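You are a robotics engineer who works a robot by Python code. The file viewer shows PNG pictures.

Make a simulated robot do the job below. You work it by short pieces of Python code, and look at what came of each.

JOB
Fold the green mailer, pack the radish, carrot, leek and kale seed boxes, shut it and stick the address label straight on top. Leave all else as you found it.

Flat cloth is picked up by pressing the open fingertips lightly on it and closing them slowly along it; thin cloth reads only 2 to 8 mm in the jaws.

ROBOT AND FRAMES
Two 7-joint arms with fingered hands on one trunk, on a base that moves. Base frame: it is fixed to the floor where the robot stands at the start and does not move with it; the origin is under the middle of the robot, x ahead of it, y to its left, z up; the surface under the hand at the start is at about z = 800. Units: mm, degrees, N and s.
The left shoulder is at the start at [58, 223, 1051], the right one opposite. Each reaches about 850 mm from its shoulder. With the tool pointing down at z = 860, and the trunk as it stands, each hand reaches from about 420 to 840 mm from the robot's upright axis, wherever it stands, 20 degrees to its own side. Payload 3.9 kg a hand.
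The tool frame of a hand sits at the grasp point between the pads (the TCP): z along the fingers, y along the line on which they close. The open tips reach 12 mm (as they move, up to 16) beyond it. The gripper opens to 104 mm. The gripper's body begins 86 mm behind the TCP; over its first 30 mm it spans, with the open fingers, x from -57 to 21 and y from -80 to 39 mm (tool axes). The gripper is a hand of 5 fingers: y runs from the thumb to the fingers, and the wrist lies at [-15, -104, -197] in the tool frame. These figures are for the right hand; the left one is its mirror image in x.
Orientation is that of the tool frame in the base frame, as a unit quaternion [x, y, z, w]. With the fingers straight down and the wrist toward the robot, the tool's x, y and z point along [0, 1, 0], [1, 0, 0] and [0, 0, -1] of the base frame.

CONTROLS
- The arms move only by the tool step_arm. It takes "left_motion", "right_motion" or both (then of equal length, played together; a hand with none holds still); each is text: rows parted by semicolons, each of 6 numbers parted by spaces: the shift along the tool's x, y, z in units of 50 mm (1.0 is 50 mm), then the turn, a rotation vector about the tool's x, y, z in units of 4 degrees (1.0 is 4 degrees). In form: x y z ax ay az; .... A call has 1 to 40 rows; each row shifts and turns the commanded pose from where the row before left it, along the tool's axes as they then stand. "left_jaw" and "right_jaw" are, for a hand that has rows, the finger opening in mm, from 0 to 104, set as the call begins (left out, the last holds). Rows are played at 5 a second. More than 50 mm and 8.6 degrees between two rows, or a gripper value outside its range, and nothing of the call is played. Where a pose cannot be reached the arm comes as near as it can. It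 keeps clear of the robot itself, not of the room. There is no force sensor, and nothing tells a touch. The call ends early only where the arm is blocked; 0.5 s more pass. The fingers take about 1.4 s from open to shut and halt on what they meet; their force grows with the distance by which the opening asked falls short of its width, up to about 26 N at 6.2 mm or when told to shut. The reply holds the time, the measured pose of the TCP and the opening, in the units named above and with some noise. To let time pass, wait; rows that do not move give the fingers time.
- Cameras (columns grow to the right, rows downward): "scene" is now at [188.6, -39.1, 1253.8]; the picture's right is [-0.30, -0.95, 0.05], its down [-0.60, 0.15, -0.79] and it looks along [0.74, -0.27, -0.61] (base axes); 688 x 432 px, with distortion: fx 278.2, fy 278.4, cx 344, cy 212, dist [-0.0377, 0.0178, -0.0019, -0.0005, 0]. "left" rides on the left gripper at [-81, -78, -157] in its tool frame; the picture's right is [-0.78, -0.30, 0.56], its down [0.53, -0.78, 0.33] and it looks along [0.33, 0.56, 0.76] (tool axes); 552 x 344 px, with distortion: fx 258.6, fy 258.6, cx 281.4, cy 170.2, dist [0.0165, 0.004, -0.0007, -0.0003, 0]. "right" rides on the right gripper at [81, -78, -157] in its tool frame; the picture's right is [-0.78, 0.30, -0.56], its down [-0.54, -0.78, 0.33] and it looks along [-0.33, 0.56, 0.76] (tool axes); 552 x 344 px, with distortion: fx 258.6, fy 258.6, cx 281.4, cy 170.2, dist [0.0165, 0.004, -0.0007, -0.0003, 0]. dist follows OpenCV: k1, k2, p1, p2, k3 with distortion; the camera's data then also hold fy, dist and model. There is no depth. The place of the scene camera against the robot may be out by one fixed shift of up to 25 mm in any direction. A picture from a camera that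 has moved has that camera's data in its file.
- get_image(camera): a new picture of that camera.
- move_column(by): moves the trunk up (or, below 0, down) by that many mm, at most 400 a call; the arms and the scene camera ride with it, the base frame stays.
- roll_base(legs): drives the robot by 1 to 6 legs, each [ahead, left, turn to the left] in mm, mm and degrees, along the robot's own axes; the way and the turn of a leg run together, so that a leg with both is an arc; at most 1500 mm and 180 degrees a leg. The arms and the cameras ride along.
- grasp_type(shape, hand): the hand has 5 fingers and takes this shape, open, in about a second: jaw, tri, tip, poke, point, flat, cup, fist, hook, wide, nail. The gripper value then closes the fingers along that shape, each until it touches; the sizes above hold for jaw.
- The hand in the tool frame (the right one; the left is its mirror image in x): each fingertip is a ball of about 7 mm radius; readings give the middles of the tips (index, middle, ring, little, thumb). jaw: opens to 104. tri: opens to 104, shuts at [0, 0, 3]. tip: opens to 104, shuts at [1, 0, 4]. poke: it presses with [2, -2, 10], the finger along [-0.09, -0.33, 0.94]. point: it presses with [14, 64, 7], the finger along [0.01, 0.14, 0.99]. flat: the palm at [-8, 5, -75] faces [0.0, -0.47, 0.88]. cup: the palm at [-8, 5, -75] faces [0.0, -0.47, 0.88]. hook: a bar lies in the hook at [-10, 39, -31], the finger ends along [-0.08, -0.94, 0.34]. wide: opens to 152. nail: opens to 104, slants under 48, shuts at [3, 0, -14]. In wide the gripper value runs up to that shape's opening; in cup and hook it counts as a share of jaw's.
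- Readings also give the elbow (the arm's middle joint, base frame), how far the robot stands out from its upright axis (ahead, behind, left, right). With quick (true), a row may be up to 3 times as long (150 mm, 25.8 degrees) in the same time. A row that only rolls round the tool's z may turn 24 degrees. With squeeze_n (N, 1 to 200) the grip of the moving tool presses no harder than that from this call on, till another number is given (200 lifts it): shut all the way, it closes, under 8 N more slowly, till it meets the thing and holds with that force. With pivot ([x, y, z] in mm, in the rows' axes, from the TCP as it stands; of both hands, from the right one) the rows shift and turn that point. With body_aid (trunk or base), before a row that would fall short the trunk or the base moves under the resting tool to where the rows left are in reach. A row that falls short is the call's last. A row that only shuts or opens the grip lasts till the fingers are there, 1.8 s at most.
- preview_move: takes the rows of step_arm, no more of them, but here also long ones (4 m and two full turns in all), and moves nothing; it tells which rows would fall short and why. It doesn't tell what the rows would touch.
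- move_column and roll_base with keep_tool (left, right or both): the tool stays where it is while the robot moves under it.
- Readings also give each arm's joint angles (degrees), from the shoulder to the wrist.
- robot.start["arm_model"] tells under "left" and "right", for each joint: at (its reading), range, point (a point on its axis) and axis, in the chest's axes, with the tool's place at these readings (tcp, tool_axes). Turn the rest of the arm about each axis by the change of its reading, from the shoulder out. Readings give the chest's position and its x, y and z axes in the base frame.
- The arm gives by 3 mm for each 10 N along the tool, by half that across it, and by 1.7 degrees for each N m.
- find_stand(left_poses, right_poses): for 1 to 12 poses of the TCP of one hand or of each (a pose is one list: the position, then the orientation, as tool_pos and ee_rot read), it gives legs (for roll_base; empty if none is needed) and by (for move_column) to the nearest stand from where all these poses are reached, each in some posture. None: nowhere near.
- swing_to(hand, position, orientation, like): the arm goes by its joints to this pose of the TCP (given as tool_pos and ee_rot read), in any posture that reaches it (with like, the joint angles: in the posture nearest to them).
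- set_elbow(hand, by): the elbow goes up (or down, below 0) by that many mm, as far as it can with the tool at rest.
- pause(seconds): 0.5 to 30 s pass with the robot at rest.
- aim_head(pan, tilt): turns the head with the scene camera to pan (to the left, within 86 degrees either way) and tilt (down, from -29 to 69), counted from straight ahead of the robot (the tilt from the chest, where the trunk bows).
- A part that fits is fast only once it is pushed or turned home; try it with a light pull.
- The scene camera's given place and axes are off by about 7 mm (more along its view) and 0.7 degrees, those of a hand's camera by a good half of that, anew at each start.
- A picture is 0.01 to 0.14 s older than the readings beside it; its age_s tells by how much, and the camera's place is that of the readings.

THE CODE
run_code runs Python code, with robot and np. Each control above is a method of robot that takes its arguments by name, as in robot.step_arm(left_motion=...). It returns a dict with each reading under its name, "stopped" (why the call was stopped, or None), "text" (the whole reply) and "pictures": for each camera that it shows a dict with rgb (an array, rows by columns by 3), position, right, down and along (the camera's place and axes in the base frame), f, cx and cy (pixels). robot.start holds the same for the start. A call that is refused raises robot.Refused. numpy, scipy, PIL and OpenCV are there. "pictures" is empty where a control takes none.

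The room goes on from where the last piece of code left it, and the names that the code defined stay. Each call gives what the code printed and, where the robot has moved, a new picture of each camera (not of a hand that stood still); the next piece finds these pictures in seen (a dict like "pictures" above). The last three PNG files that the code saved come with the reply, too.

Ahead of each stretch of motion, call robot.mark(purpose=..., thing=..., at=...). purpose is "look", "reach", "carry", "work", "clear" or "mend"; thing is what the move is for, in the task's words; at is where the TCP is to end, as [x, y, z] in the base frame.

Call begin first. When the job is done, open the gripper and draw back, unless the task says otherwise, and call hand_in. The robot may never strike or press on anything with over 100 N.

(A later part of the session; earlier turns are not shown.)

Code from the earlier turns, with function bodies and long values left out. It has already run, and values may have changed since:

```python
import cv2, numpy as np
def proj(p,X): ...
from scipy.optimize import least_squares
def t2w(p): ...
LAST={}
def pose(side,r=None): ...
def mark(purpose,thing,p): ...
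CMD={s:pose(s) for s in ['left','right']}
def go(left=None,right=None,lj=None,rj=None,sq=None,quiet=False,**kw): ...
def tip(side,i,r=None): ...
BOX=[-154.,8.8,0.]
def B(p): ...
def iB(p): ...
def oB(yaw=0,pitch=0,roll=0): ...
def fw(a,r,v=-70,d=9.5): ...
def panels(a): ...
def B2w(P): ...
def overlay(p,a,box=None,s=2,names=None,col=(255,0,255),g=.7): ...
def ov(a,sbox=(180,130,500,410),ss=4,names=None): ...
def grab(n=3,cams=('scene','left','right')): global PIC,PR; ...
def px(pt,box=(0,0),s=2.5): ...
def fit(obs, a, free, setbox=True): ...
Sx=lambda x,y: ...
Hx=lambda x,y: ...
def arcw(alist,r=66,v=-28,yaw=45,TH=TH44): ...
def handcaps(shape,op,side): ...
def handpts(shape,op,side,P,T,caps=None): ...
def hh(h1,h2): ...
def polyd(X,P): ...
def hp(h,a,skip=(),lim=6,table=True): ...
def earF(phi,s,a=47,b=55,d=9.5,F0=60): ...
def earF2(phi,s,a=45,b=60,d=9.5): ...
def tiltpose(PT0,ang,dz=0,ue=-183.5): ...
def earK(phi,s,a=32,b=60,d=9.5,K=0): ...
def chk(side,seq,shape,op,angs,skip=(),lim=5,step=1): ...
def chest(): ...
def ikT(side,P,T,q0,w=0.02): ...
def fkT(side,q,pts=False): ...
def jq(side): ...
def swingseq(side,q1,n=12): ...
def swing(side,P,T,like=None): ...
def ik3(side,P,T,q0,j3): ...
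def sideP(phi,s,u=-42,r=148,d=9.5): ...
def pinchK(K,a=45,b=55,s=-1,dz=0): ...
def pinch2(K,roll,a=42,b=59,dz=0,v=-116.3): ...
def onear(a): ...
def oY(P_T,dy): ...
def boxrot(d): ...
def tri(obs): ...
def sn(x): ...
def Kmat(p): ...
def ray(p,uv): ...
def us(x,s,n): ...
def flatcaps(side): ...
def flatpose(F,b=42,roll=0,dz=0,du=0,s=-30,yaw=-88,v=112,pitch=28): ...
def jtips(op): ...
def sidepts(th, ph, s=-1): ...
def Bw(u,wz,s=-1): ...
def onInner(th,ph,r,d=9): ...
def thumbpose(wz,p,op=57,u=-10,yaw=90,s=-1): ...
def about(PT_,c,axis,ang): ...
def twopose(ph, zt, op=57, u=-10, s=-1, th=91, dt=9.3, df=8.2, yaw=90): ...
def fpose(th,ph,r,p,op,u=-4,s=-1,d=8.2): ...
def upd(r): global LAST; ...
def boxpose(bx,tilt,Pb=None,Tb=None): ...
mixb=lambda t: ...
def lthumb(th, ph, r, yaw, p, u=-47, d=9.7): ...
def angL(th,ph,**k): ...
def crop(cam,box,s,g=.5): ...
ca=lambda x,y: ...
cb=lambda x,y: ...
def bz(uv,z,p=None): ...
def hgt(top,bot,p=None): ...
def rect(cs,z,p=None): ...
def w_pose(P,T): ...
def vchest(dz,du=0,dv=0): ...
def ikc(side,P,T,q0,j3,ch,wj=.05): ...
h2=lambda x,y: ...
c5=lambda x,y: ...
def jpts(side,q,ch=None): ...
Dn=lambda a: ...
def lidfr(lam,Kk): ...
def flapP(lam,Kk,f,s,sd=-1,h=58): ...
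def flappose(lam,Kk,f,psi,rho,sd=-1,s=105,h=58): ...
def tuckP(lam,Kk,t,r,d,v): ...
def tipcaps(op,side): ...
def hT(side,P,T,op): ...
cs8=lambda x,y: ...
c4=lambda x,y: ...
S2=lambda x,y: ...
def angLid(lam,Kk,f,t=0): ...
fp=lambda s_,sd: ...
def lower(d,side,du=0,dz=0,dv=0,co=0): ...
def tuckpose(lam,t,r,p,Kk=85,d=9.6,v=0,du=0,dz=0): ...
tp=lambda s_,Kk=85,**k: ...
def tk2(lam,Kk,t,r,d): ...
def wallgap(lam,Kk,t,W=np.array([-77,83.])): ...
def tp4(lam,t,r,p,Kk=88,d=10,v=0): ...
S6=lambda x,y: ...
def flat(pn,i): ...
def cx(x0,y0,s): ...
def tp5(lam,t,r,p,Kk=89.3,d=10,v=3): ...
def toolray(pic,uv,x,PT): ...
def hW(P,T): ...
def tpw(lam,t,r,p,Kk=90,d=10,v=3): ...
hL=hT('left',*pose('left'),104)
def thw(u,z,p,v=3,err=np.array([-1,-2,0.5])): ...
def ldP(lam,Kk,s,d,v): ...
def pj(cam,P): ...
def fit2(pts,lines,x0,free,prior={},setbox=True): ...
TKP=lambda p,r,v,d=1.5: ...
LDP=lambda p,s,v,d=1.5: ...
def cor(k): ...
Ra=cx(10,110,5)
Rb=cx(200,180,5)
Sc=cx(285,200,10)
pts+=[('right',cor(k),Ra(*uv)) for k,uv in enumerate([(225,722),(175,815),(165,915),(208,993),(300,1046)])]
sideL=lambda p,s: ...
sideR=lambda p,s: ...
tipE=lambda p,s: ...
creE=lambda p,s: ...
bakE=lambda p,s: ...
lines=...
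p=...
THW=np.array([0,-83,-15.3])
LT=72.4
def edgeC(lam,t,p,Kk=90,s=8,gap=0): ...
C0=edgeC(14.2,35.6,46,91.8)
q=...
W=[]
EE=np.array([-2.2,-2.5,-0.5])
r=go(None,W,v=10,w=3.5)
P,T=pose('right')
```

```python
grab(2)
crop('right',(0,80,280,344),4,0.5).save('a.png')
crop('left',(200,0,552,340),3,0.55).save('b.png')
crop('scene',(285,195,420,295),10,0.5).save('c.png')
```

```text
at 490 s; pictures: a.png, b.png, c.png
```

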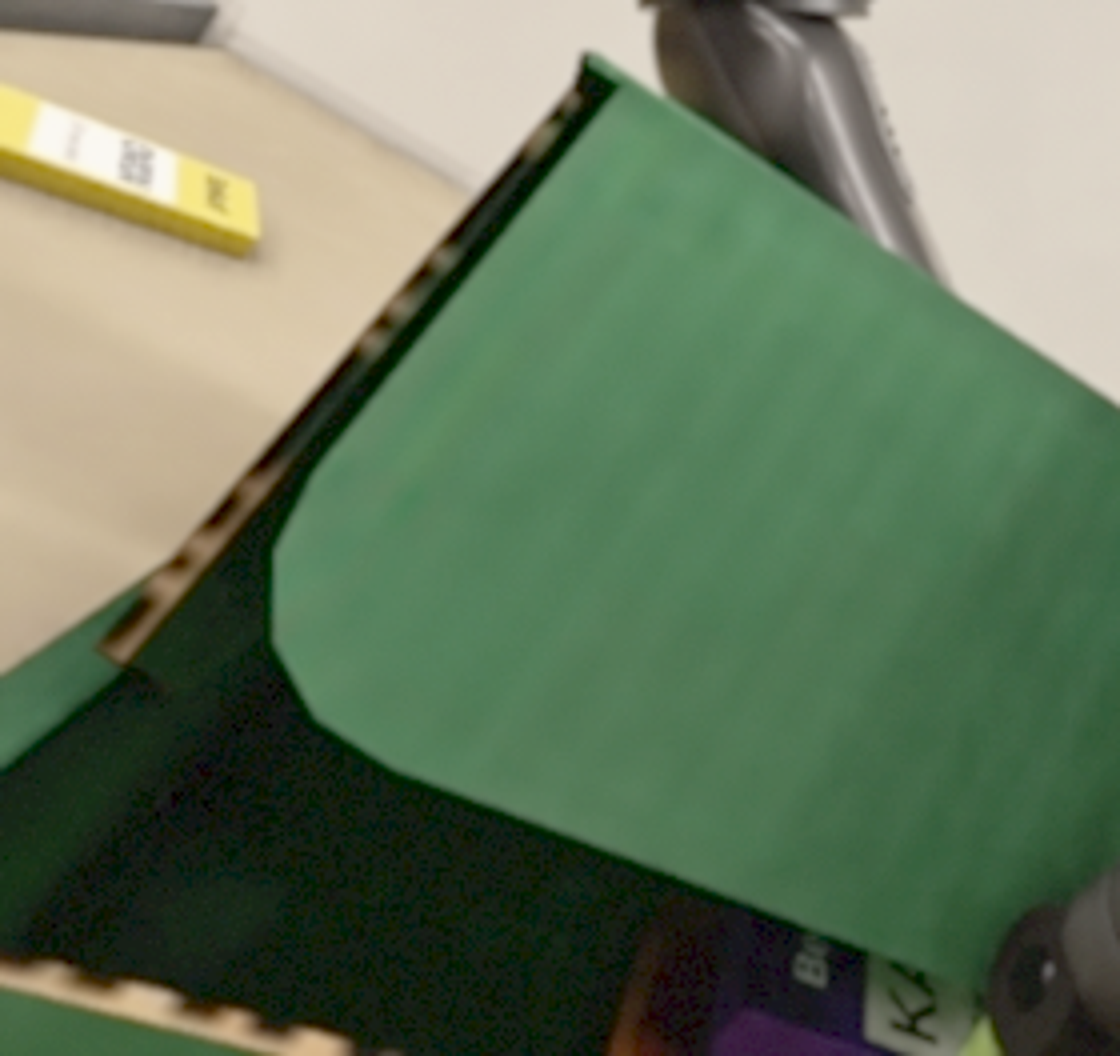

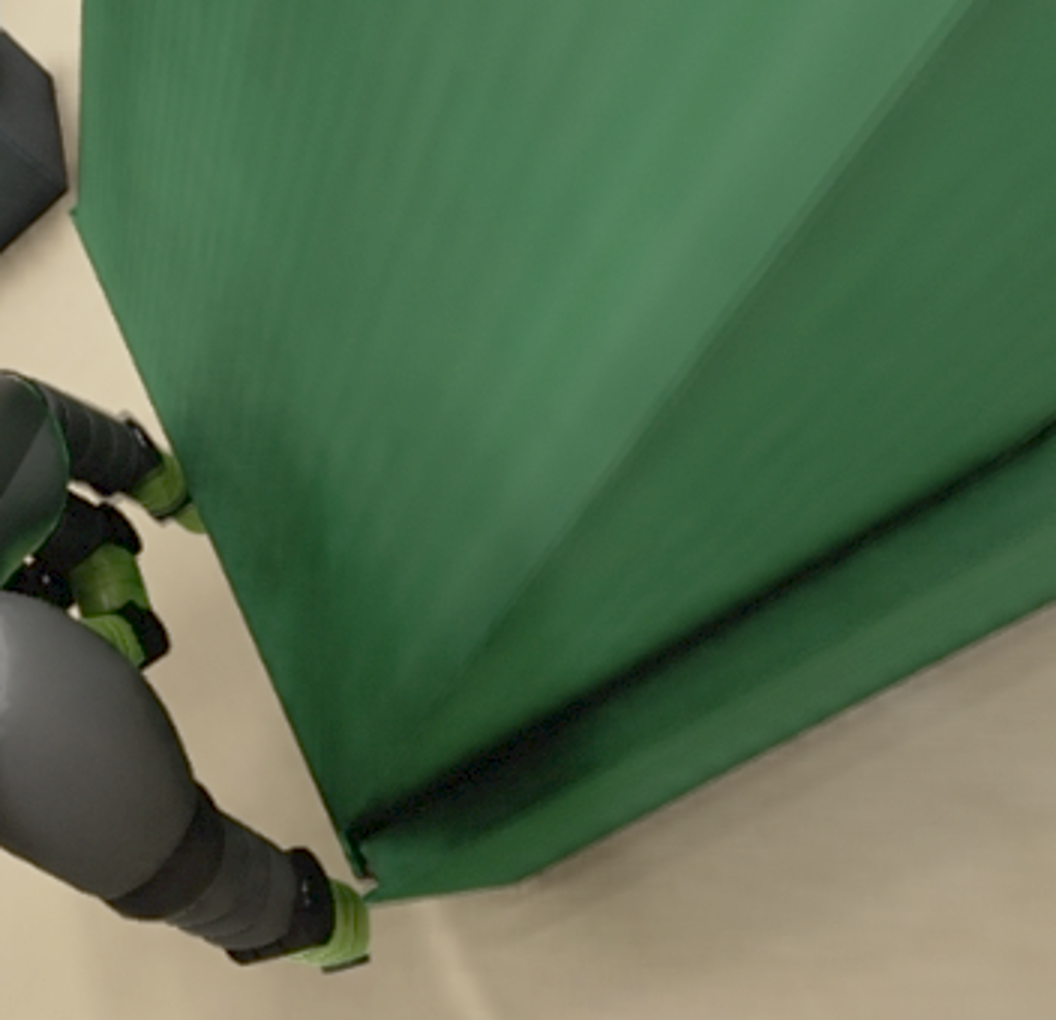

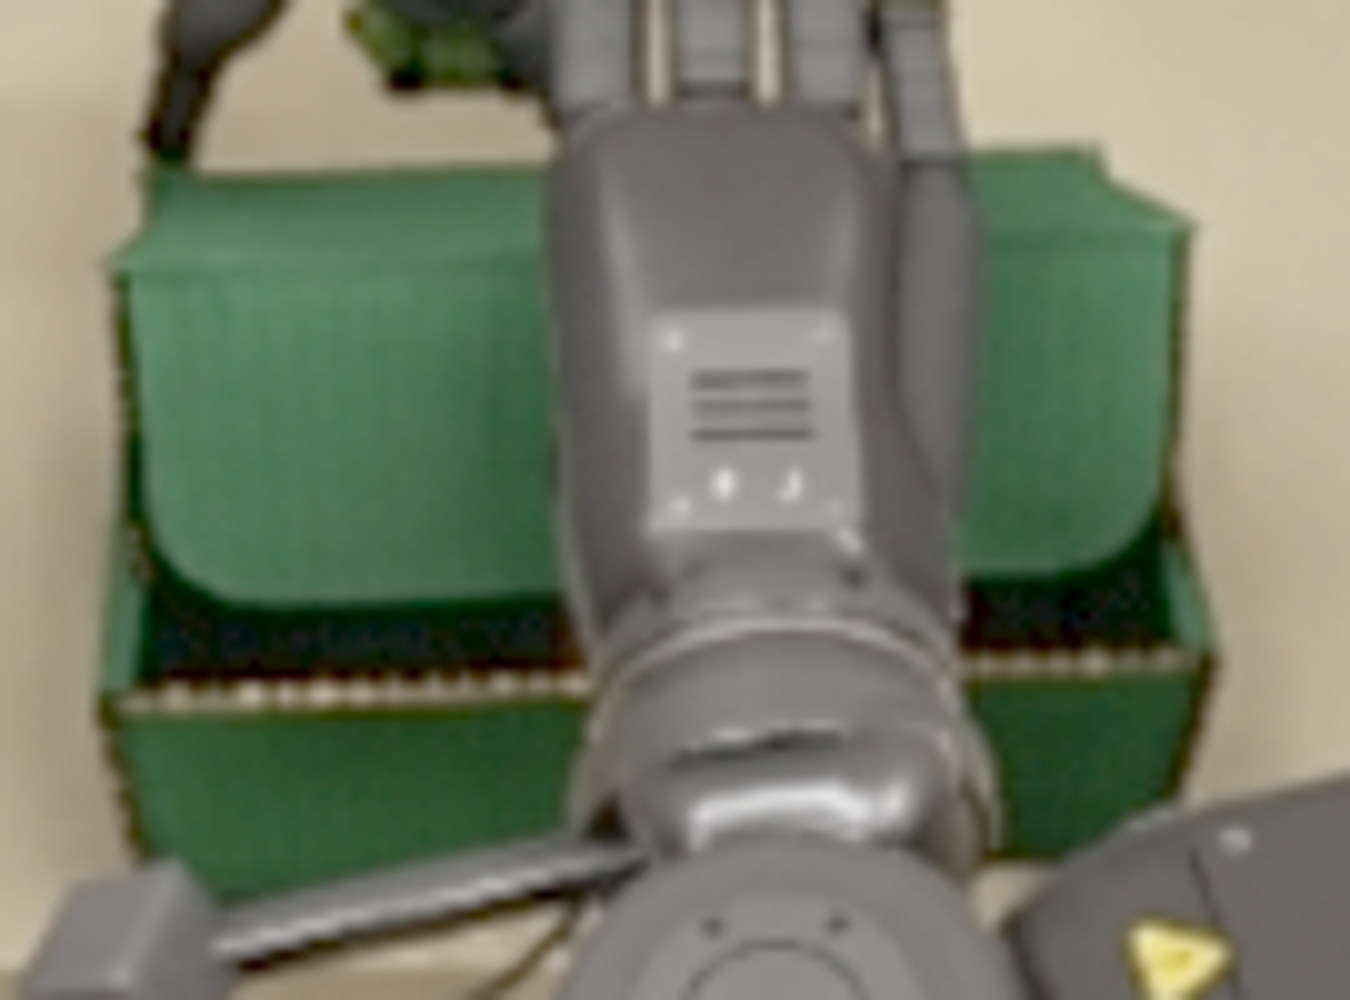

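```python
Ra=cx(0,80,4);Lb=cx(200,0,3);Sc=cx(285,195,10)
FW=lambda p,s:B([p['Fu'],110-220*s,p['Fz']])
pts=[('right',lambda p:LDP(p,149.5,107),Ra(586,54)),
('left',lambda p:B([76.5,119.5,1]),Lb(522,880)),('left',lambda p:LDP(p,0,116.5,0),Lb(362,876)),('left',lambda p:LDP(p,0,-116.5,0),Lb(74,212)),('left',lambda p:B([76.5,120.5,82]),Lb(366,900)),
('scene',lambda p:LDP(p,149.5,107),Sc(108,264)),('scene',lambda p:LDP(p,149.5,-107),Sc(1193,224)),('scene',lambda p:LDP(p,0,-116.5),Sc(1092,148)),('scene',lambda p:B([-76.5,120.5,81]),Sc(100,700)),('scene',lambda p:B([-76.5,-120.5,81]),Sc(1216,652))]
pts+=[('right',cor(k),Ra(*uv)) for k,uv in enumerate([(318,466),(273,548),(272,640),(312,720),(395,771)])]
lines=[('right',sideL,Ra(618,88)),('right',tipE,Ra(860,942)),('right',creE,Ra(950,292)),('right',FW,Ra(0,972)),('right',FW,Ra(300,1040)),
('scene',sideL,Sc(130,290)),('scene',sideL,Sc(147,510)),('scene',sideR,Sc(1178,245)),('scene',sideR,Sc(1163,470)),('scene',tipE,Sc(250,606)),('scene',tipE,Sc(540,596)),('scene',tipE,Sc(1000,577)),('scene',FW,Sc(200,696)),('scene',FW,Sc(570,682)),('scene',FW,Sc(1100,660)),('scene',bakE,Sc(250,178)),('scene',bakE,Sc(530,166))]
p=fit2(pts,lines,dict(lam=38,K=90,t=102,Fu=-77,Fz=81,Lt=72.4,R=22,hw=102.5),['u','v','a','K','lam','t','Fu','Fz','sx','sy','lx','ly'],prior=dict(sx=(0,2),sy=(0,2),lx=(0,4),ly=(0,4),K=(90,1.5),Fz=(81,1),Fu=(-77,2)))
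print('tip',tk2(p['lam'],p['K'],p['t'],p['Lt'],0),'thumb',iB(pose('right')[0]+pose('right')[1]@THW))
print('left idx',iB(pose('left')[0]+pose('left')[1]@np.array(LAST['left_fingertips'][0])),'th',iB(pose('left')[0]+pose('left')[1]@np.array(LAST['left_fingertips'][4])))
```

```text
{'u': -85.5, 'v': -22.3, 'a': 1.8, 'K': 90.8, 'lam': 38.2, 't': 101.9, 'Fu': -77.3, 'Fz': 80.9, 'sx': -0.5, 'sy': -0.6, 'lx': 1.4, 'ly': 2.0} res [ 0.5  0.4 -0.9  0.1  0.5 -0.6 -0.6  0.3  1.   0.  -0.1  1.   0.5  1.  -0.4 -1.4 -1.1 -0.1  0.8  0.1 -0.6 -0.7 -0.2  0.2 -0.   0.   1.1 -0.3  0.2 -0.4 -0.6
 -0.4 -0.6  1.  -0.9  0.   0.3 -0.1  0.2 -0.3 -0.2 -0.2 -0.2 -0.2 -0.2  1.5  1.2 -0.2 -0.3  0.3  0.5  0.5 -0.1 -0.2]
tip [-74.15470164 109.57232933] thumb [-81.4632576    2.51496369  97.08701802]
left idx [87.76499308 10.03469274 63.23841115] th [ 94.36698186 119.95864842  66.23135469]
at 490 s; pictures: none, as the robot has not moved
```

```python
W=[];EE=np.array([-1.5,-2.5,0.3])
for lam,t,p_ in [(37.5,90,49),(37,78,48),(37,67,47)]:
    c=edgeC(lam,t,p_,90.8,s=11);W.append(thw(*c,p_,v=2,err=EE));print(c,tk2(lam,90.8,t,LT,0))
mark('work','tuck flap of the mailer lid',W[-1][0])
r=go(None,W,v=12,w=3.5)
print(r['right_fingertips'][-1],r['left_fingertips'][0],pose('left')[0]-CMD['left'][0])
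P,T=pose('right');print(iB(P+T@THW))
grab(2)
crop('right',(0,60,280,344),4,0.5).save('a.png')
crop('left',(200,0,552,340),3,0.55).save('b.png')
crop('scene',(285,195,420,295),10,0.5).save('c.png')
```

```text
[-94.88416947 103.3898637 ] [-87.30460735 115.56320498]
[-106.4517997   112.42561982] [-98.66093788 124.46482545]
[-114.71999184  123.86209643] [-106.7202035   135.76349914]
right [-133.4  -20.9  174.8] [ 2.1 47.3 -0.2] err [-2.5 -1.7  1. ] [-0.1 -0.3  0.2] w 151.9 q [70, 23, -103, 123, -21, -101, 97]
[0.1, -83.1, -14.9] [-2.0, 48.2, 5.2] [0.07888632 1.17026377 1.1       ]
[-115.39142409    2.57831291  124.14662208]
at 495 s; pictures: scene, right, a.png, b.png, c.png
```

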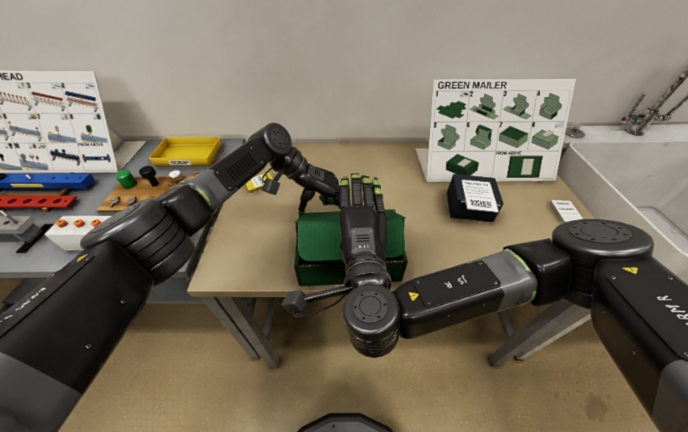

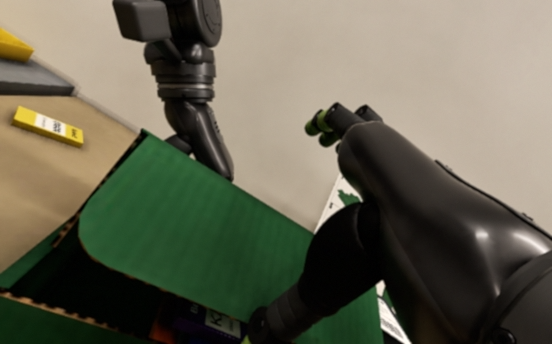

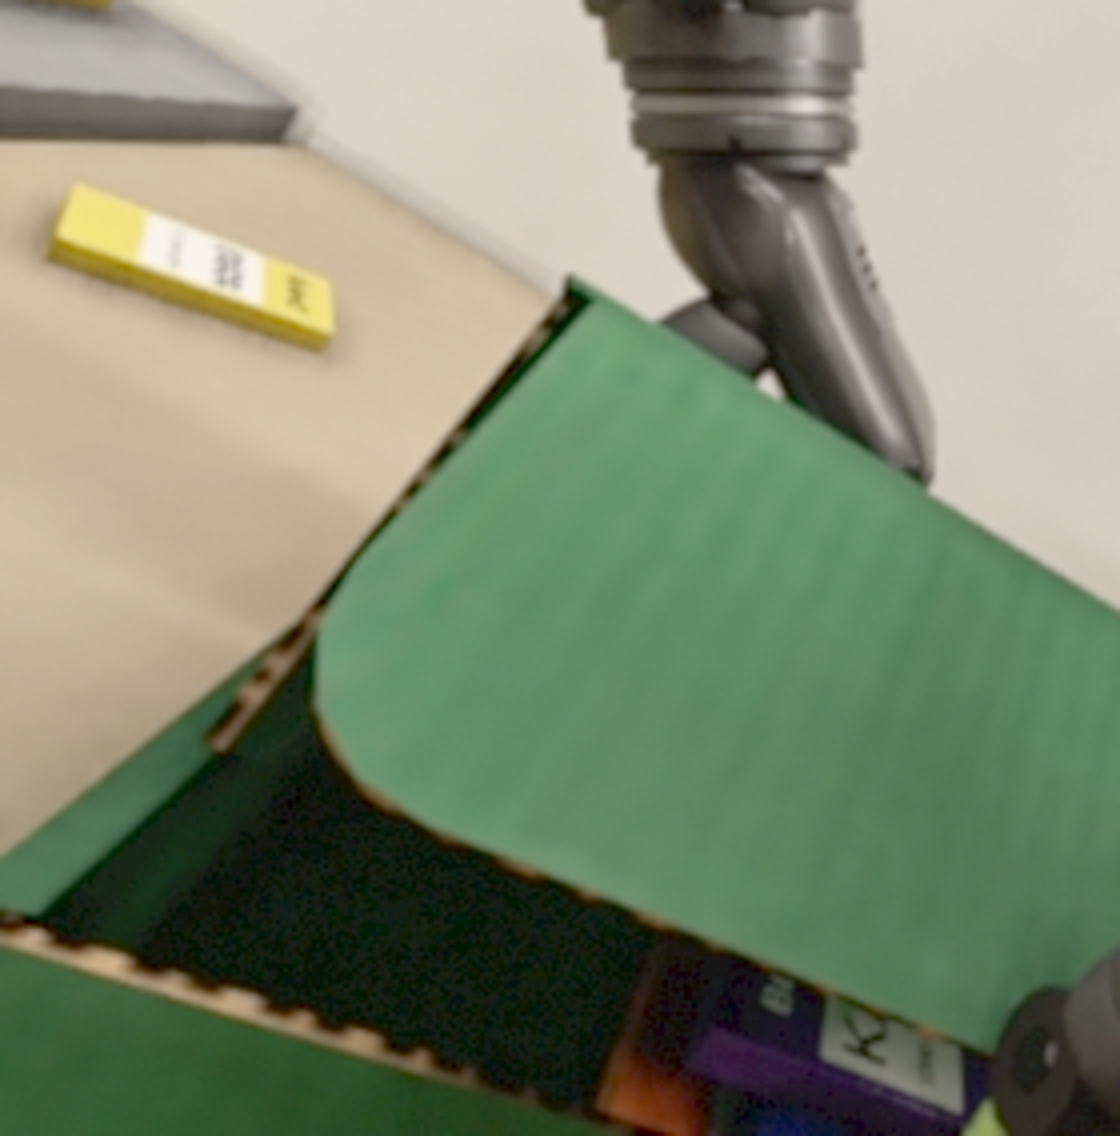

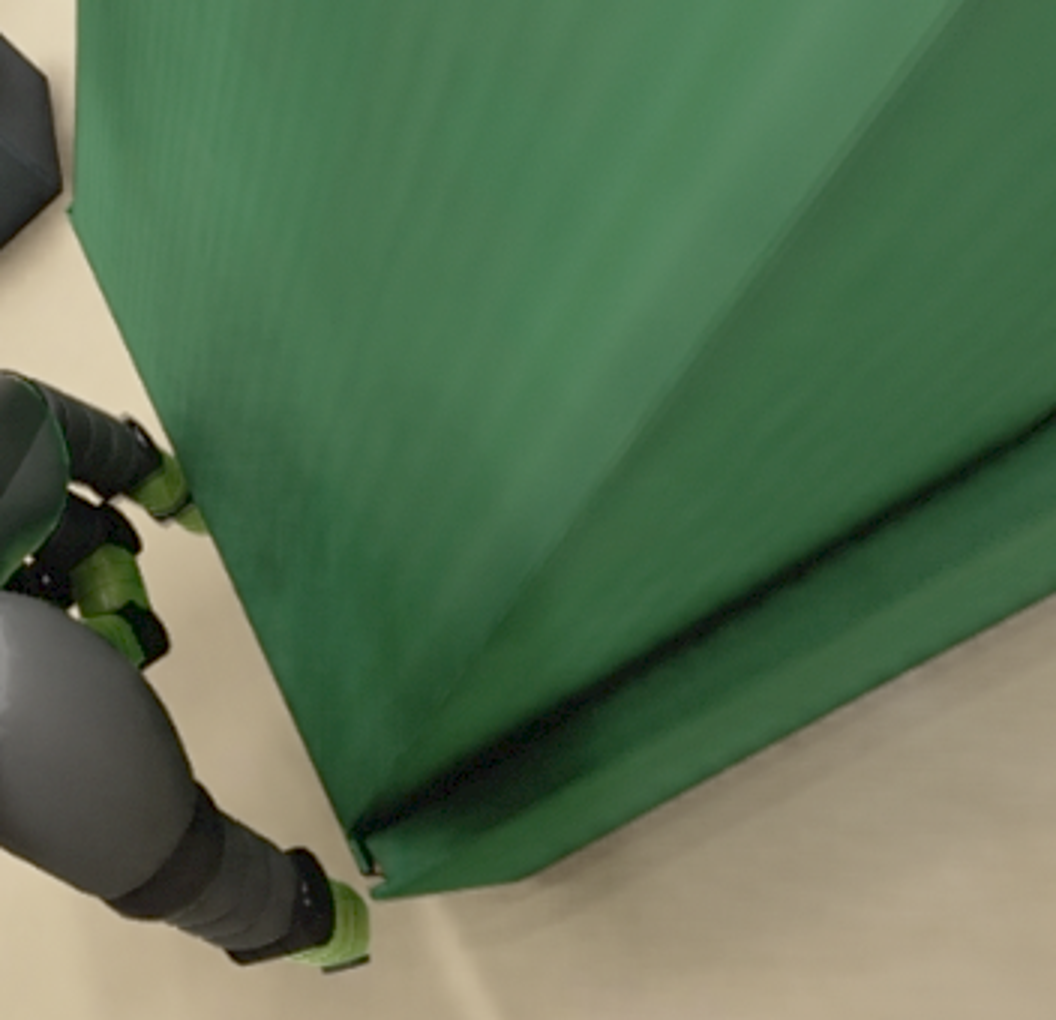

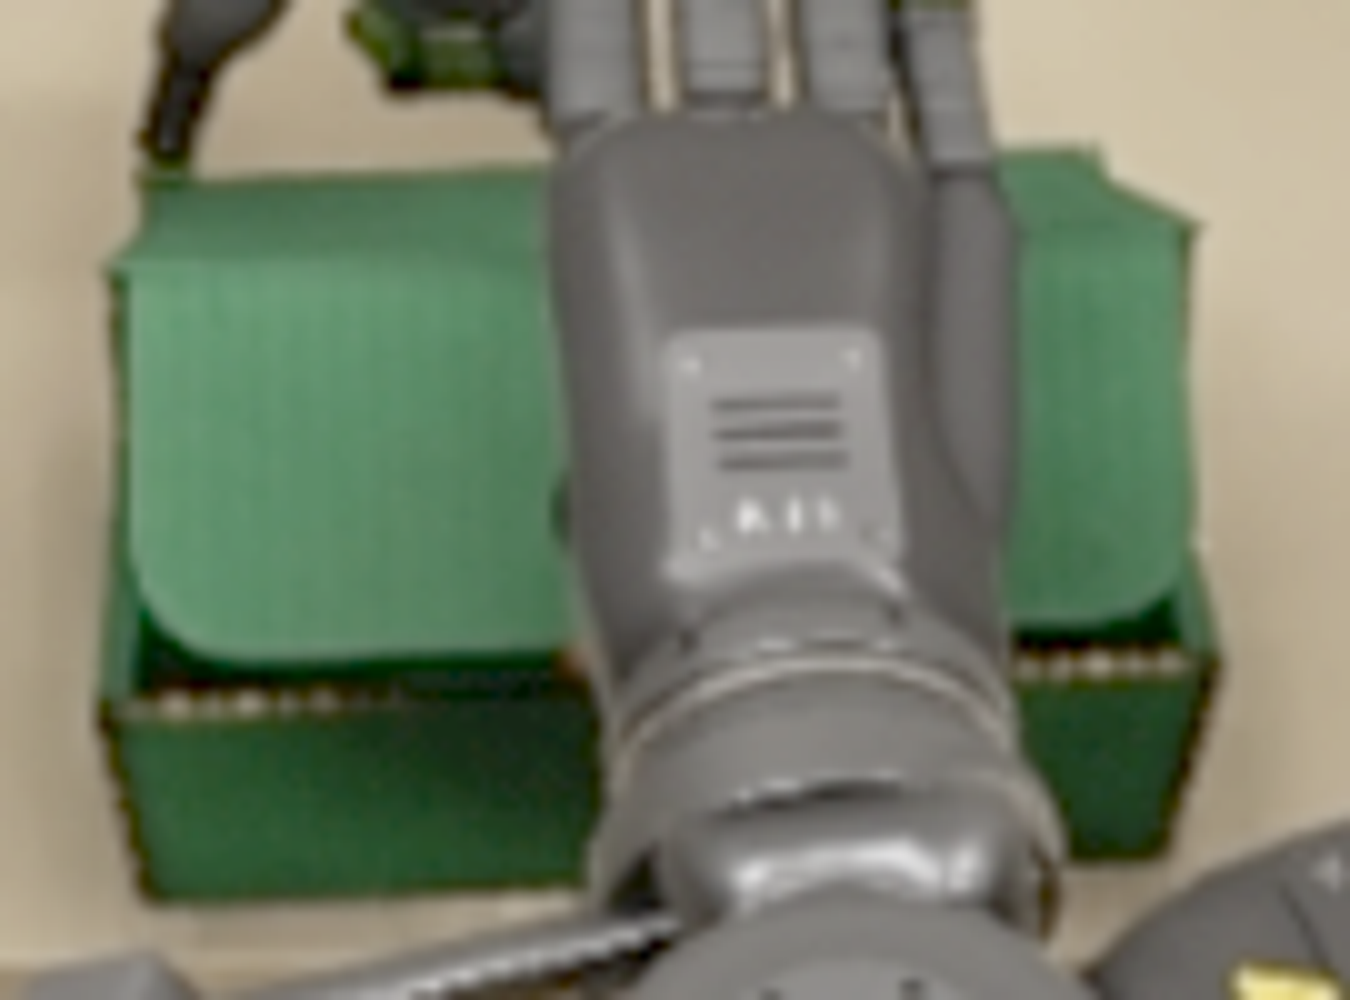

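```python
Ra=cx(0,60,4)
pts=[('right',lambda p:LDP(p,149.5,107),Ra(568,276)),
('left',lambda p:B([76.5,119.5,1]),Lb(522,877)),('left',lambda p:LDP(p,0,116.5,0),Lb(366,872)),('left',lambda p:LDP(p,0,-116.5,0),Lb(70,211)),('left',lambda p:B([76.5,120.5,82]),Lb(373,896)),
('scene',lambda p:LDP(p,149.5,107),Sc(106,268)),('scene',lambda p:LDP(p,149.5,-107),Sc(1200,226)),('scene',lambda p:LDP(p,0,-116.5),Sc(1090,148)),('scene',lambda p:B([-76.5,120.5,81]),Sc(100,704)),('scene',lambda p:B([-76.5,-120.5,81]),Sc(1218,655)),('scene',lambda p:B([-76.5,120.5,1]),Sc(143,903)),('scene',lambda p:B([-76.5,-120.5,1]),Sc(1170,856))]
pts+=[('right',cor(k),Ra(*uv)) for k,uv in enumerate([(360,550),(318,622),(316,703),(360,778),(440,828)])]
lines=[('right',sideL,Ra(590,305)),('right',tipE,Ra(975,1040)),('right',creE,Ra(1120,612)),('right',FW,Ra(0,932)),('right',FW,Ra(400,1060)),
('scene',sideL,Sc(130,290)),('scene',sideL,Sc(130,520)),('scene',sideR,Sc(1178,245)),('scene',sideR,Sc(1186,520)),('scene',tipE,Sc(250,661)),('scene',tipE,Sc(530,652)),('scene',tipE,Sc(1050,626)),('scene',FW,Sc(200,704)),('scene',FW,Sc(1100,663)),('scene',bakE,Sc(250,178)),('scene',bakE,Sc(530,166))]
p=fit2(pts,lines,dict(lam=38,K=90,t=70,Fu=-77,Fz=81,Lt=72.4,R=22,hw=102.5),['u','v','a','K','lam','t','Fu','Fz','sx','sy','lx','ly'],prior=dict(sx=(0,2),sy=(0,2),lx=(0,4),ly=(0,4),K=(90,1.5),Fz=(81,1),Fu=(-77,2)))
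print('tip',tk2(p['lam'],p['K'],p['t'],p['Lt'],0),'thumb',iB(pose('right')[0]+pose('right')[1]@THW))
print('left idx',iB(pose('left')[0]+pose('left')[1]@np.array(LAST['left_fingertips'][0])))
print(hp(hW(*pose('right')),angLid(p['lam'],p['K'],87,p['t']),lim=10))
```

```text
{'u': -88.4, 'v': -22.6, 'a': 2.0, 'K': 90.8, 'lam': 38.5, 't': 71.8, 'Fu': -76.9, 'Fz': 80.9, 'sx': -0.7, 'sy': -0.6, 'lx': 0.1, 'ly': 1.8} res [ 0.8  0.6 -0.1  0.2  0.7 -0.5 -1.  -0.   0.3  0.2 -0.1  1.2  0.1  1.1 -0.2 -1.  -1.2  0.6  0.9  0.5 -0.7 -0.4  0.1 -0.5 -0.1  1.5  0.6  0.5  0.6 -0.3 -0.4
 -1.2 -2.  -1.4  0.1 -0.4  0.1 -0.4  0.7 -0.3  0.1  0.2  1.6  0.   0.3 -0.  -0.3 -0.5  0.8  0.7 -0.3 -0.3  0.   0.5  0.5 -0.1  0.1]
tip [-102.15306264  135.23055986] thumb [-112.45506011    3.19967551  124.14662208]
left idx [87.15136079 10.95436106 59.86793973]
{('th', 'T'): 6, ('thT', 'T'): 1}
at 495 s; pictures: none, as the robot has not moved
```

```python
EE=np.array([-2.2,-2,0.2])
W=[thw(-114,137,47,v=1,err=EE),thw(-107,149,47,v=1,err=EE),thw(*tk2(38.5,90.8,71.8,56,11),47,v=1,err=EE)]
for lam,t,r_,bu in [(38,81,55,-87.5),(36,91,53.3,-86.8),(33.5,100,51.6,-86.2),(31,105.5,50.5,-86)]:
    BOX[:]=[bu,-22.4,1.9];c=tk2(lam,90.8,t,r_,10);W.append(thw(*c,47,v=1,err=EE));print(c,tk2(lam,90.8,t,LT,0),hp(hW(W[-1][0]+EE,W[-1][1]),angLid(lam,90.8,87,t),skip=[('thT','T')],lim=10))
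mark('work','tuck flap of the mailer lid',W[-1][0])
r=go(None,W,v=11,w=3.5)
print(r['right_fingertips'][-1],r['left_fingertips'][0],pose('left')[0]-CMD['left'][0])
P,T=pose('right');print(iB(P+T@THW))
grab(2)
crop('right',(0,80,280,344),4,0.5).save('a.png')
crop('left',(200,0,552,340),3,0.55).save('b.png')
crop('scene',(285,195,420,295),10,0.5).save('c.png')
```

```text
[-89.47600037 143.83717096] [-95.38157118 124.65686248] {}
[-84.33514068 131.9410088 ] [-87.09893017 110.55944039] {}
[-79.03593862 121.17392334] [-78.15931851  98.1115831 ] {}
[-75.9023095  112.99939126] [-72.1185254   89.22350057] {('th', 'T'): 7}
right [-93.1 -22.2 164.6] [ 2.3 46.9 -0.2] err [-1.2 -2.5  1.5] [-0.2  0.1  0.2] w 151.9 q [70, 24, -101, 116, -20, -93, 98]
[-0.2, -85.4, -17.0] [0.3, 50.6, 4.4] [1.34374225 1.15845395 1.7       ]
[-74.96426395   0.01676621 114.4589982 ]
at 501 s; pictures: scene, right, a.png, b.png, c.png
```

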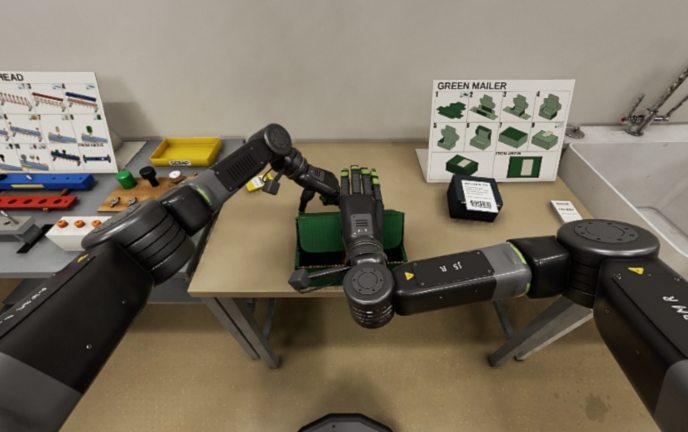

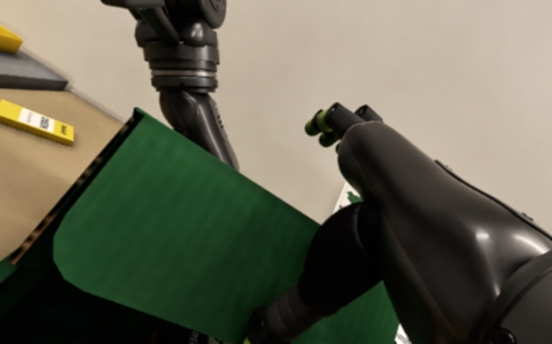

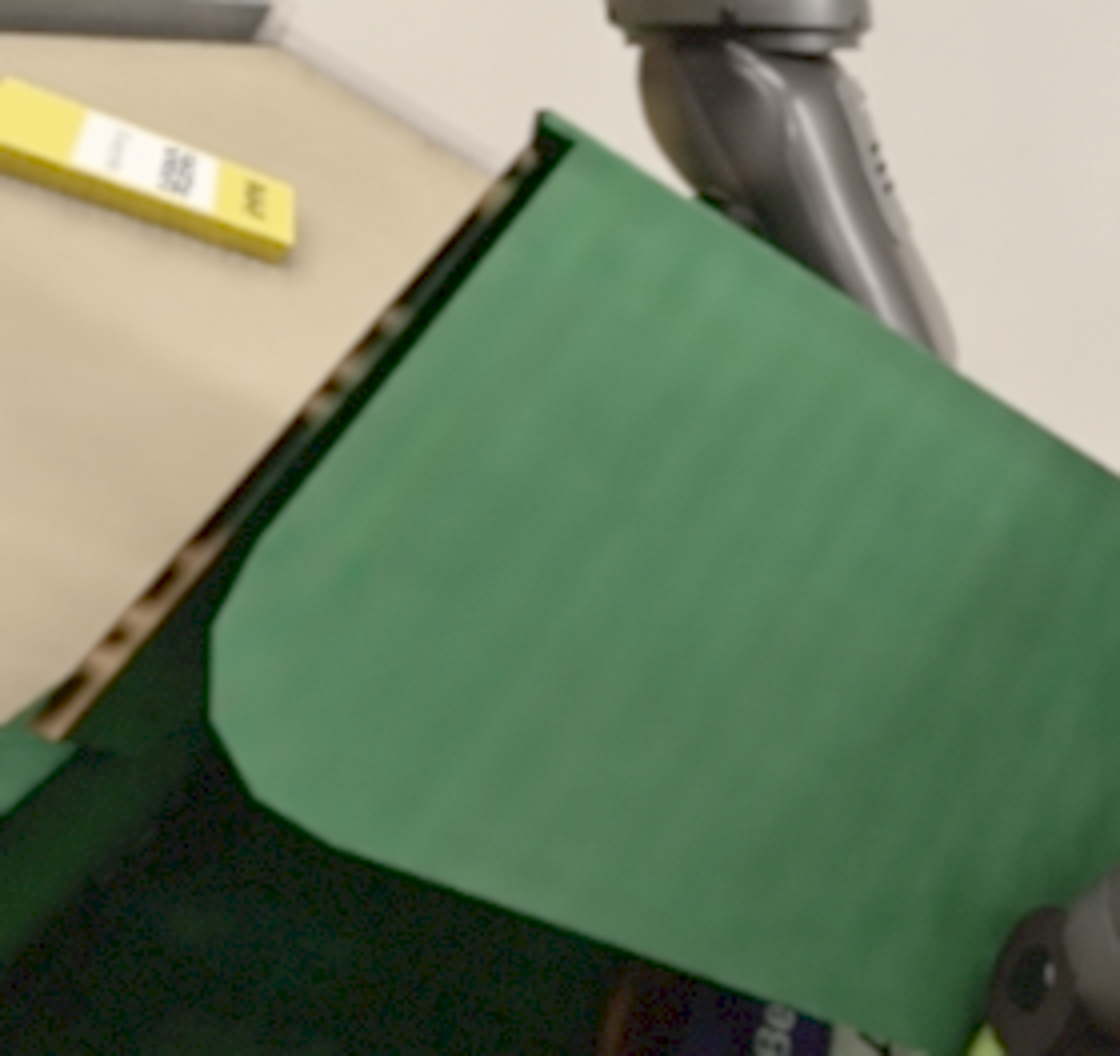

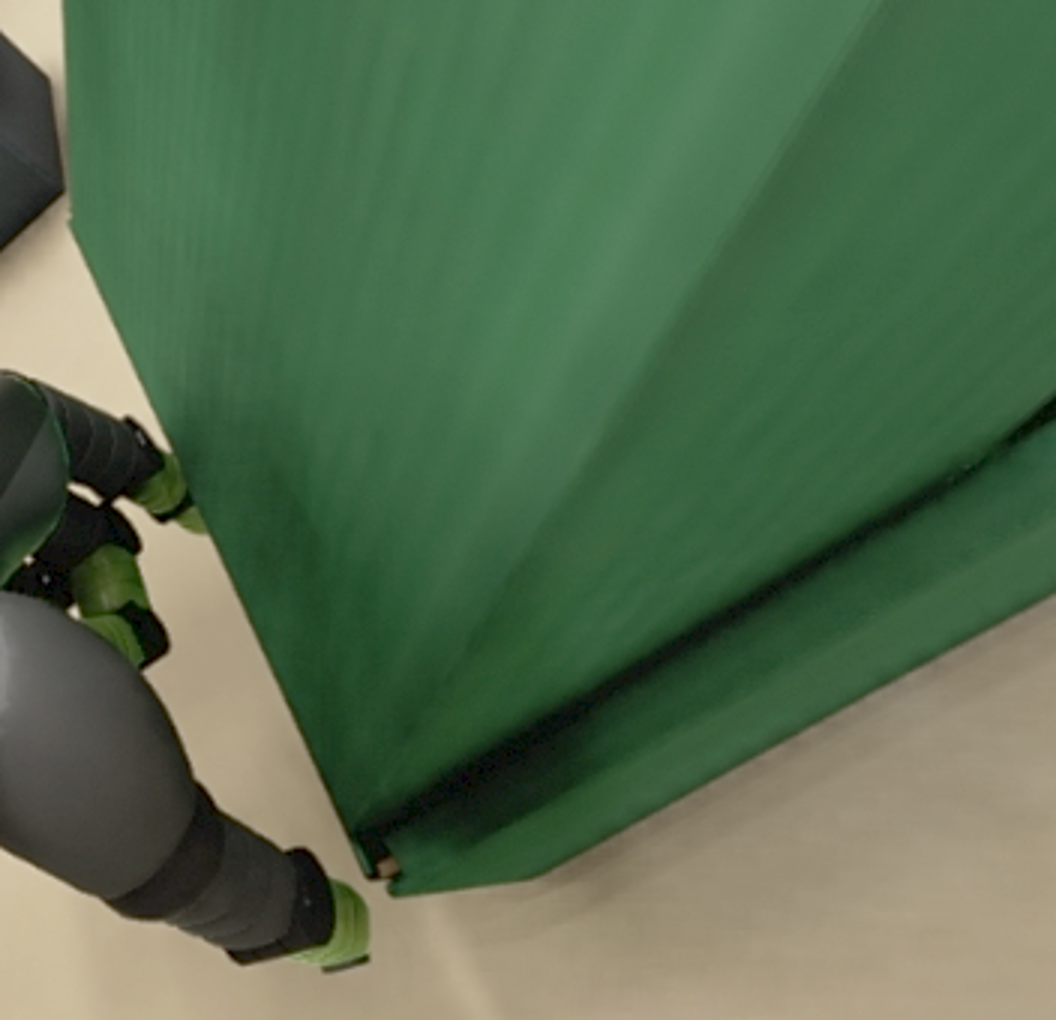

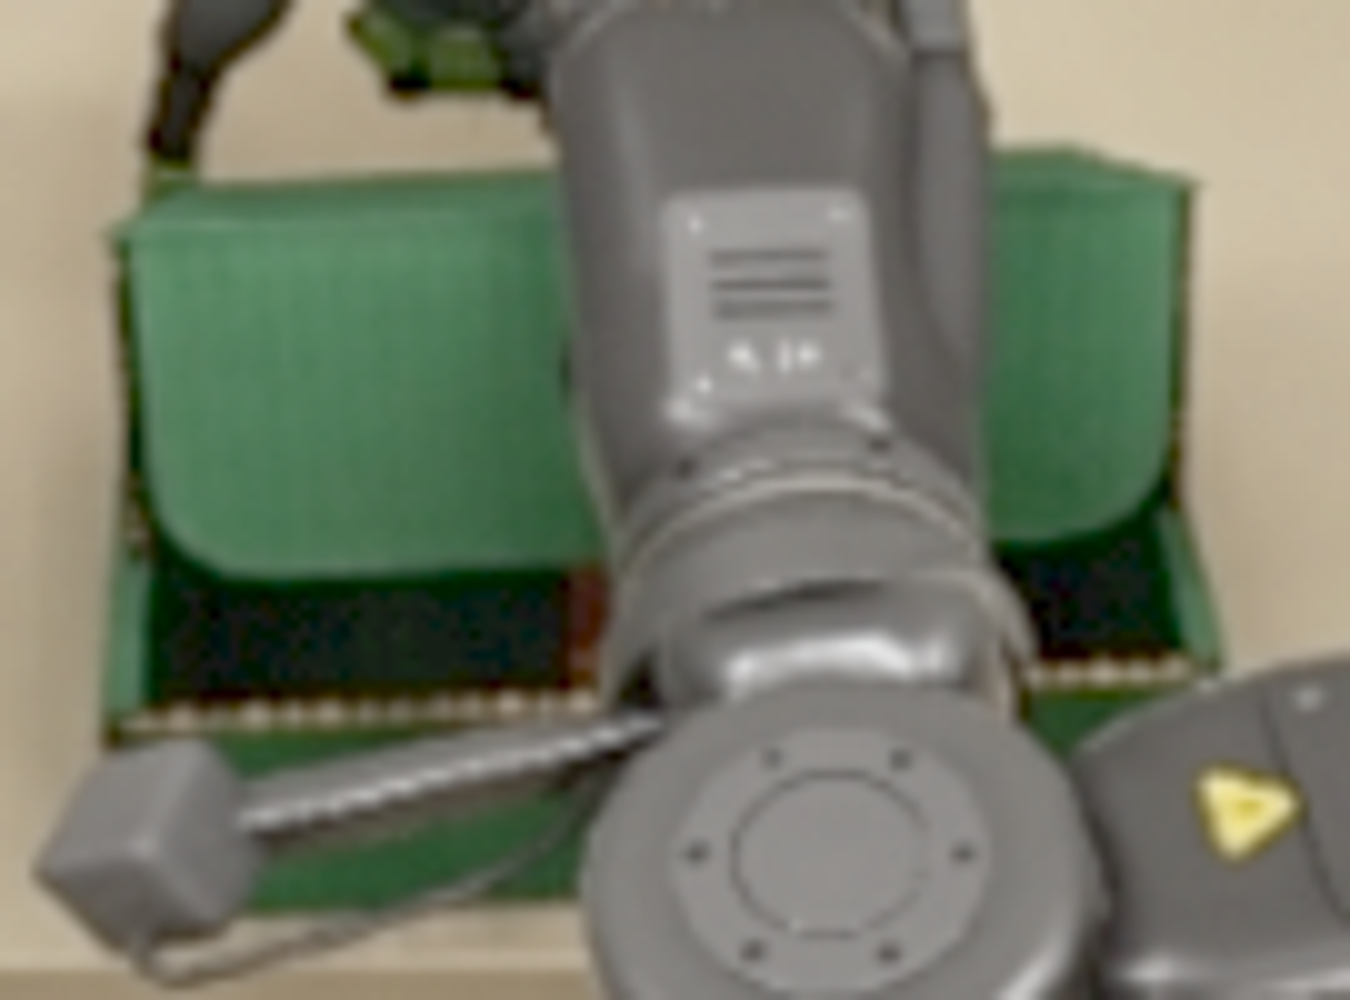

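```python
Ra=cx(0,80,4)
pts=[('right',lambda p:LDP(p,149.5,107),Ra(540,112)),
('left',lambda p:B([76.5,119.5,1]),Lb(542,876)),('left',lambda p:LDP(p,0,116.5,0),Lb(373,876)),('left',lambda p:LDP(p,0,-116.5,0),Lb(70,220)),('left',lambda p:B([76.5,120.5,82]),Lb(390,894)),
('scene',lambda p:LDP(p,149.5,107),Sc(108,234)),('scene',lambda p:LDP(p,149.5,-107),Sc(1195,183)),('scene',lambda p:B([-76.5,120.5,81]),Sc(105,728)),('scene',lambda p:B([-76.5,-120.5,81]),Sc(1224,662))]
pts+=[('right',cor(k),Ra(*uv)) for k,uv in enumerate([(255,545),(211,628),(209,718),(252,798),(335,847)])]
lines=[('right',sideL,Ra(575,145)),('right',tipE,Ra(830,1015)),('right',creE,Ra(1120,480)),
('scene',sideL,Sc(130,260)),('scene',sideL,Sc(147,480)),('scene',sideR,Sc(1178,205)),('scene',sideR,Sc(1163,440)),('scene',tipE,Sc(250,581)),('scene',tipE,Sc(560,566)),('scene',tipE,Sc(1020,544)),('scene',FW,Sc(200,716)),('scene',FW,Sc(570,698)),('scene',FW,Sc(1100,672)),('scene',bakE,Sc(250,186)),('scene',bakE,Sc(530,172))]
p=fit2(pts,lines,dict(lam=41,K=88,t=105,Fu=-77,Fz=81,Lt=72.4,R=22,hw=102.5),['u','v','a','K','lam','t','Fu','Fz','sx','sy','lx','ly'],prior=dict(sx=(-.6,1),sy=(-.6,1),lx=(0.7,2),ly=(2,2),K=(89,3),Fz=(81,1),Fu=(-77,1)))
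th=iB(pose('right')[0]+pose('right')[1]@np.array(LAST['right_fingertips'][4]))
c=tk2(p['lam'],p['K'],p['t'],0,0);al=np.radians(p['t']-p['lam']);print('tip',tk2(p['lam'],p['K'],p['t'],p['Lt'],0),'thumb',th,'r,d',(th[[0,2]]-c)@[-np.cos(al),-np.sin(al)],(th[[0,2]]-c)@[-np.sin(al),np.cos(al)])
crop('left',(400,100,552,260),6,0.45).save('a.png')
crop('right',(0,200,100,344),7,0.4).save('b.png')
crop('scene',(380,205,420,275),16,0.45).save('c.png')
```

```text
{'u': -88.5, 'v': -23.8, 'a': 2.8, 'K': 88.8, 'lam': 41.4, 't': 103.8, 'Fu': -76.9, 'Fz': 81.1, 'sx': -1.2, 'sy': -0.3, 'lx': 2.6, 'ly': 3.1} res [ 0.   1.  -1.1  0.2  0.4 -0.1 -0.8 -0.3  1.   0.  -0.1  1.1  0.3  0.8 -1.1 -0.4  0.6 -0.2  0.1 -1.3 -0.2 -0.2  0.1  0.3  0.6 -0.2  0.  -0.2 -1.  -0.8  0.
  0.   0.4 -0.1  0.5 -0.3 -0.2  0.1 -0.4 -0.2  0.3  1.3  1.2 -0.6  0.3  1.   0.5 -0.1  0.1  0.1]
tip [-67.44420891 116.56413179] thumb [-75.25617317   2.32191361 113.86910863] r,d 78.40106783229638 5.681295655065155
at 501 s; pictures: a.png, b.png, c.png
```

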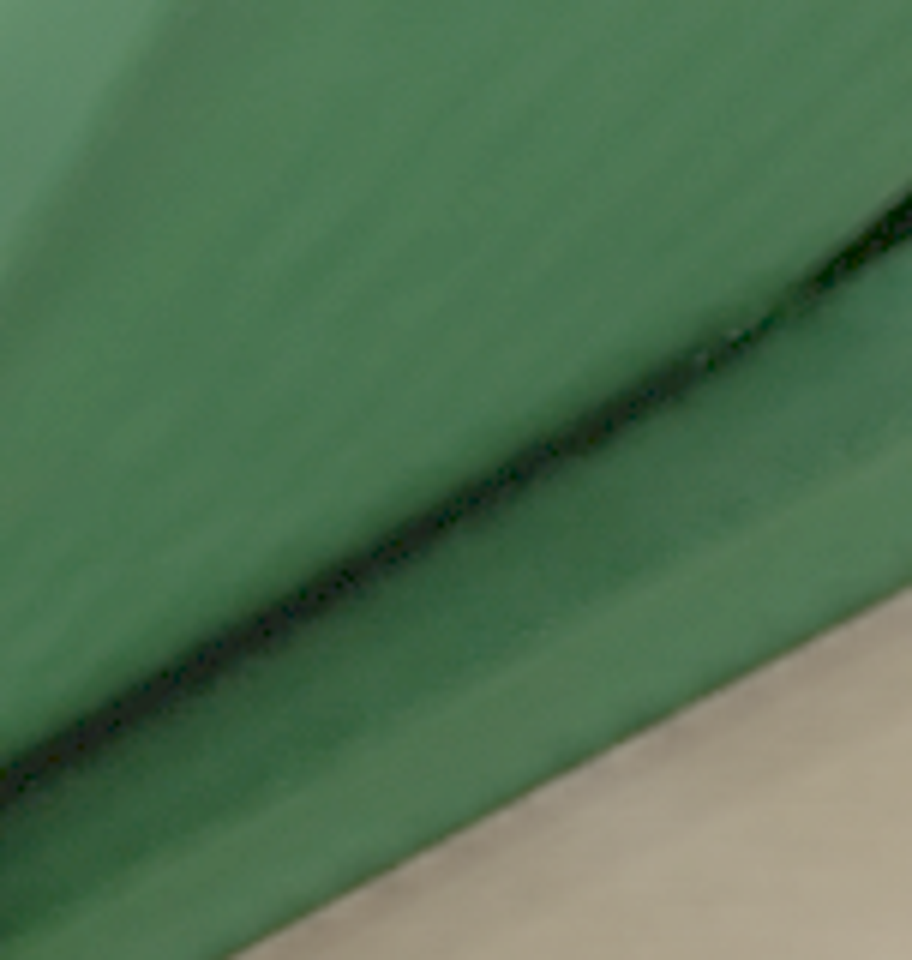

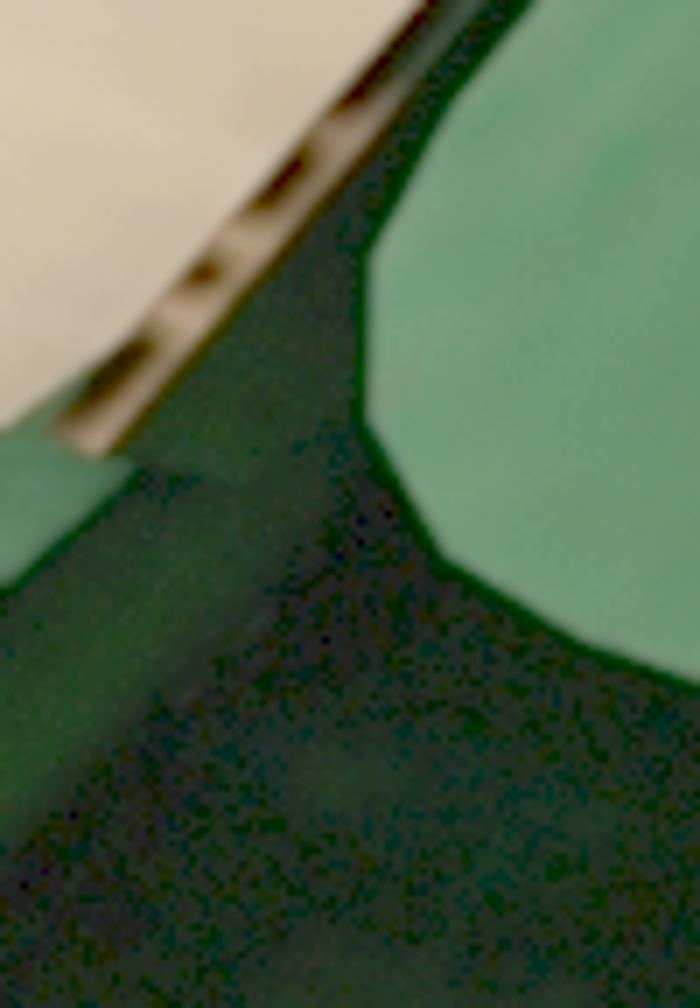

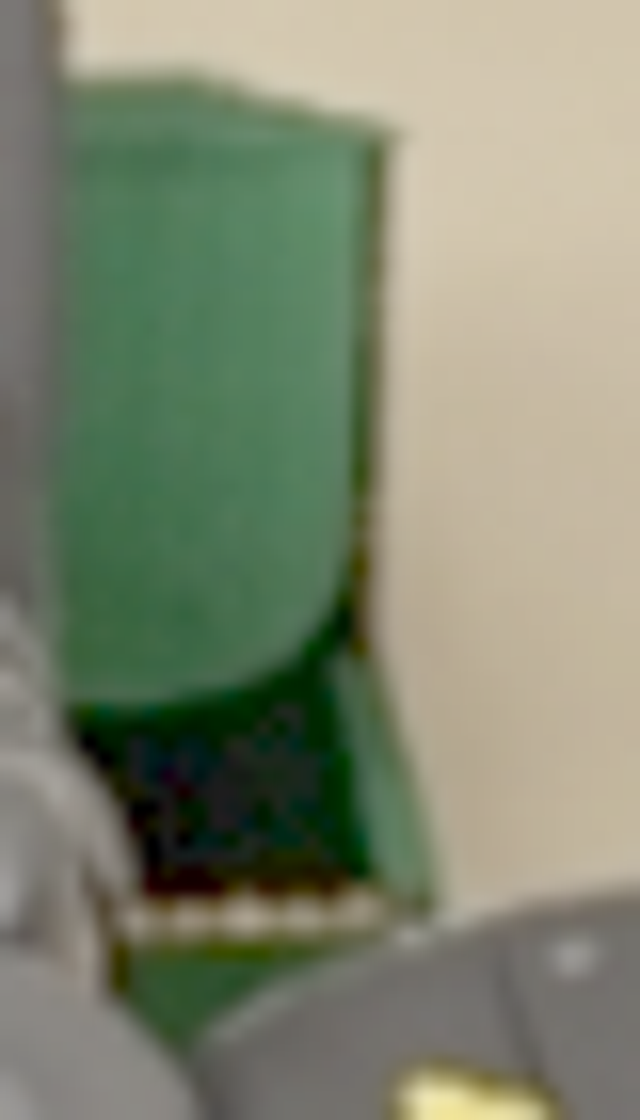

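```python
EE=np.array([-1.5,-2.5,1.])
W=[thw(u,z,47,v=1,err=EE) for u,z in [(-89,119),(-103,129),(-117,138),(-121,152),(-112,166),(-98,169)]]
q=[70,24,-101,116,-20,-93,98]
for w_ in W: q,e=ikc('right',*w_,q,-101,chest());print(q,e)
mark('mend','tuck flap of the mailer lid',W[-1][0])
r=go(None,W,v=15,w=3.5)
print(r['right_fingertips'][-1],r['left_fingertips'][0],pose('left')[0]-CMD['left'][0])
P,T=pose('right');print(iB(P+T@THW))
grab(2)
crop('right',(0,60,280,344),4,0.5).save('a.png')
crop('left',(200,0,552,340),3,0.55).save('b.png')
crop('scene',(285,195,420,295),10,0.5).save('c.png')
```

```text
[69, 25, -101, 119, -21, -94, 98] 0.0
[70, 25, -101, 122, -21, -97, 96] 0.0
[70, 24, -101, 125, -21, -100, 95] 0.0
[73, 24, -101, 127, -18, -102, 95] 0.0
[76, 24, -101, 127, -15, -102, 96] 0.0
[78, 24, -101, 125, -13, -99, 97] 0.0
right [-120.1  -23.7  218.9] [ 2.9 46.8 -0.3] err [-2.9 -1.9  0.6] [-0.2  0.2 -0.2] w 151.9 q [75, 25, -98, 126, -14, -99, 94]
[0.8, -84.2, -15.5] [0.3, 57.8, 2.1] [-0.79647449  2.25365818  0.3       ]
[-99.5206422    1.6775287  168.82876049]
at 507 s; pictures: scene, right, left, a.png, b.png, c.png
```

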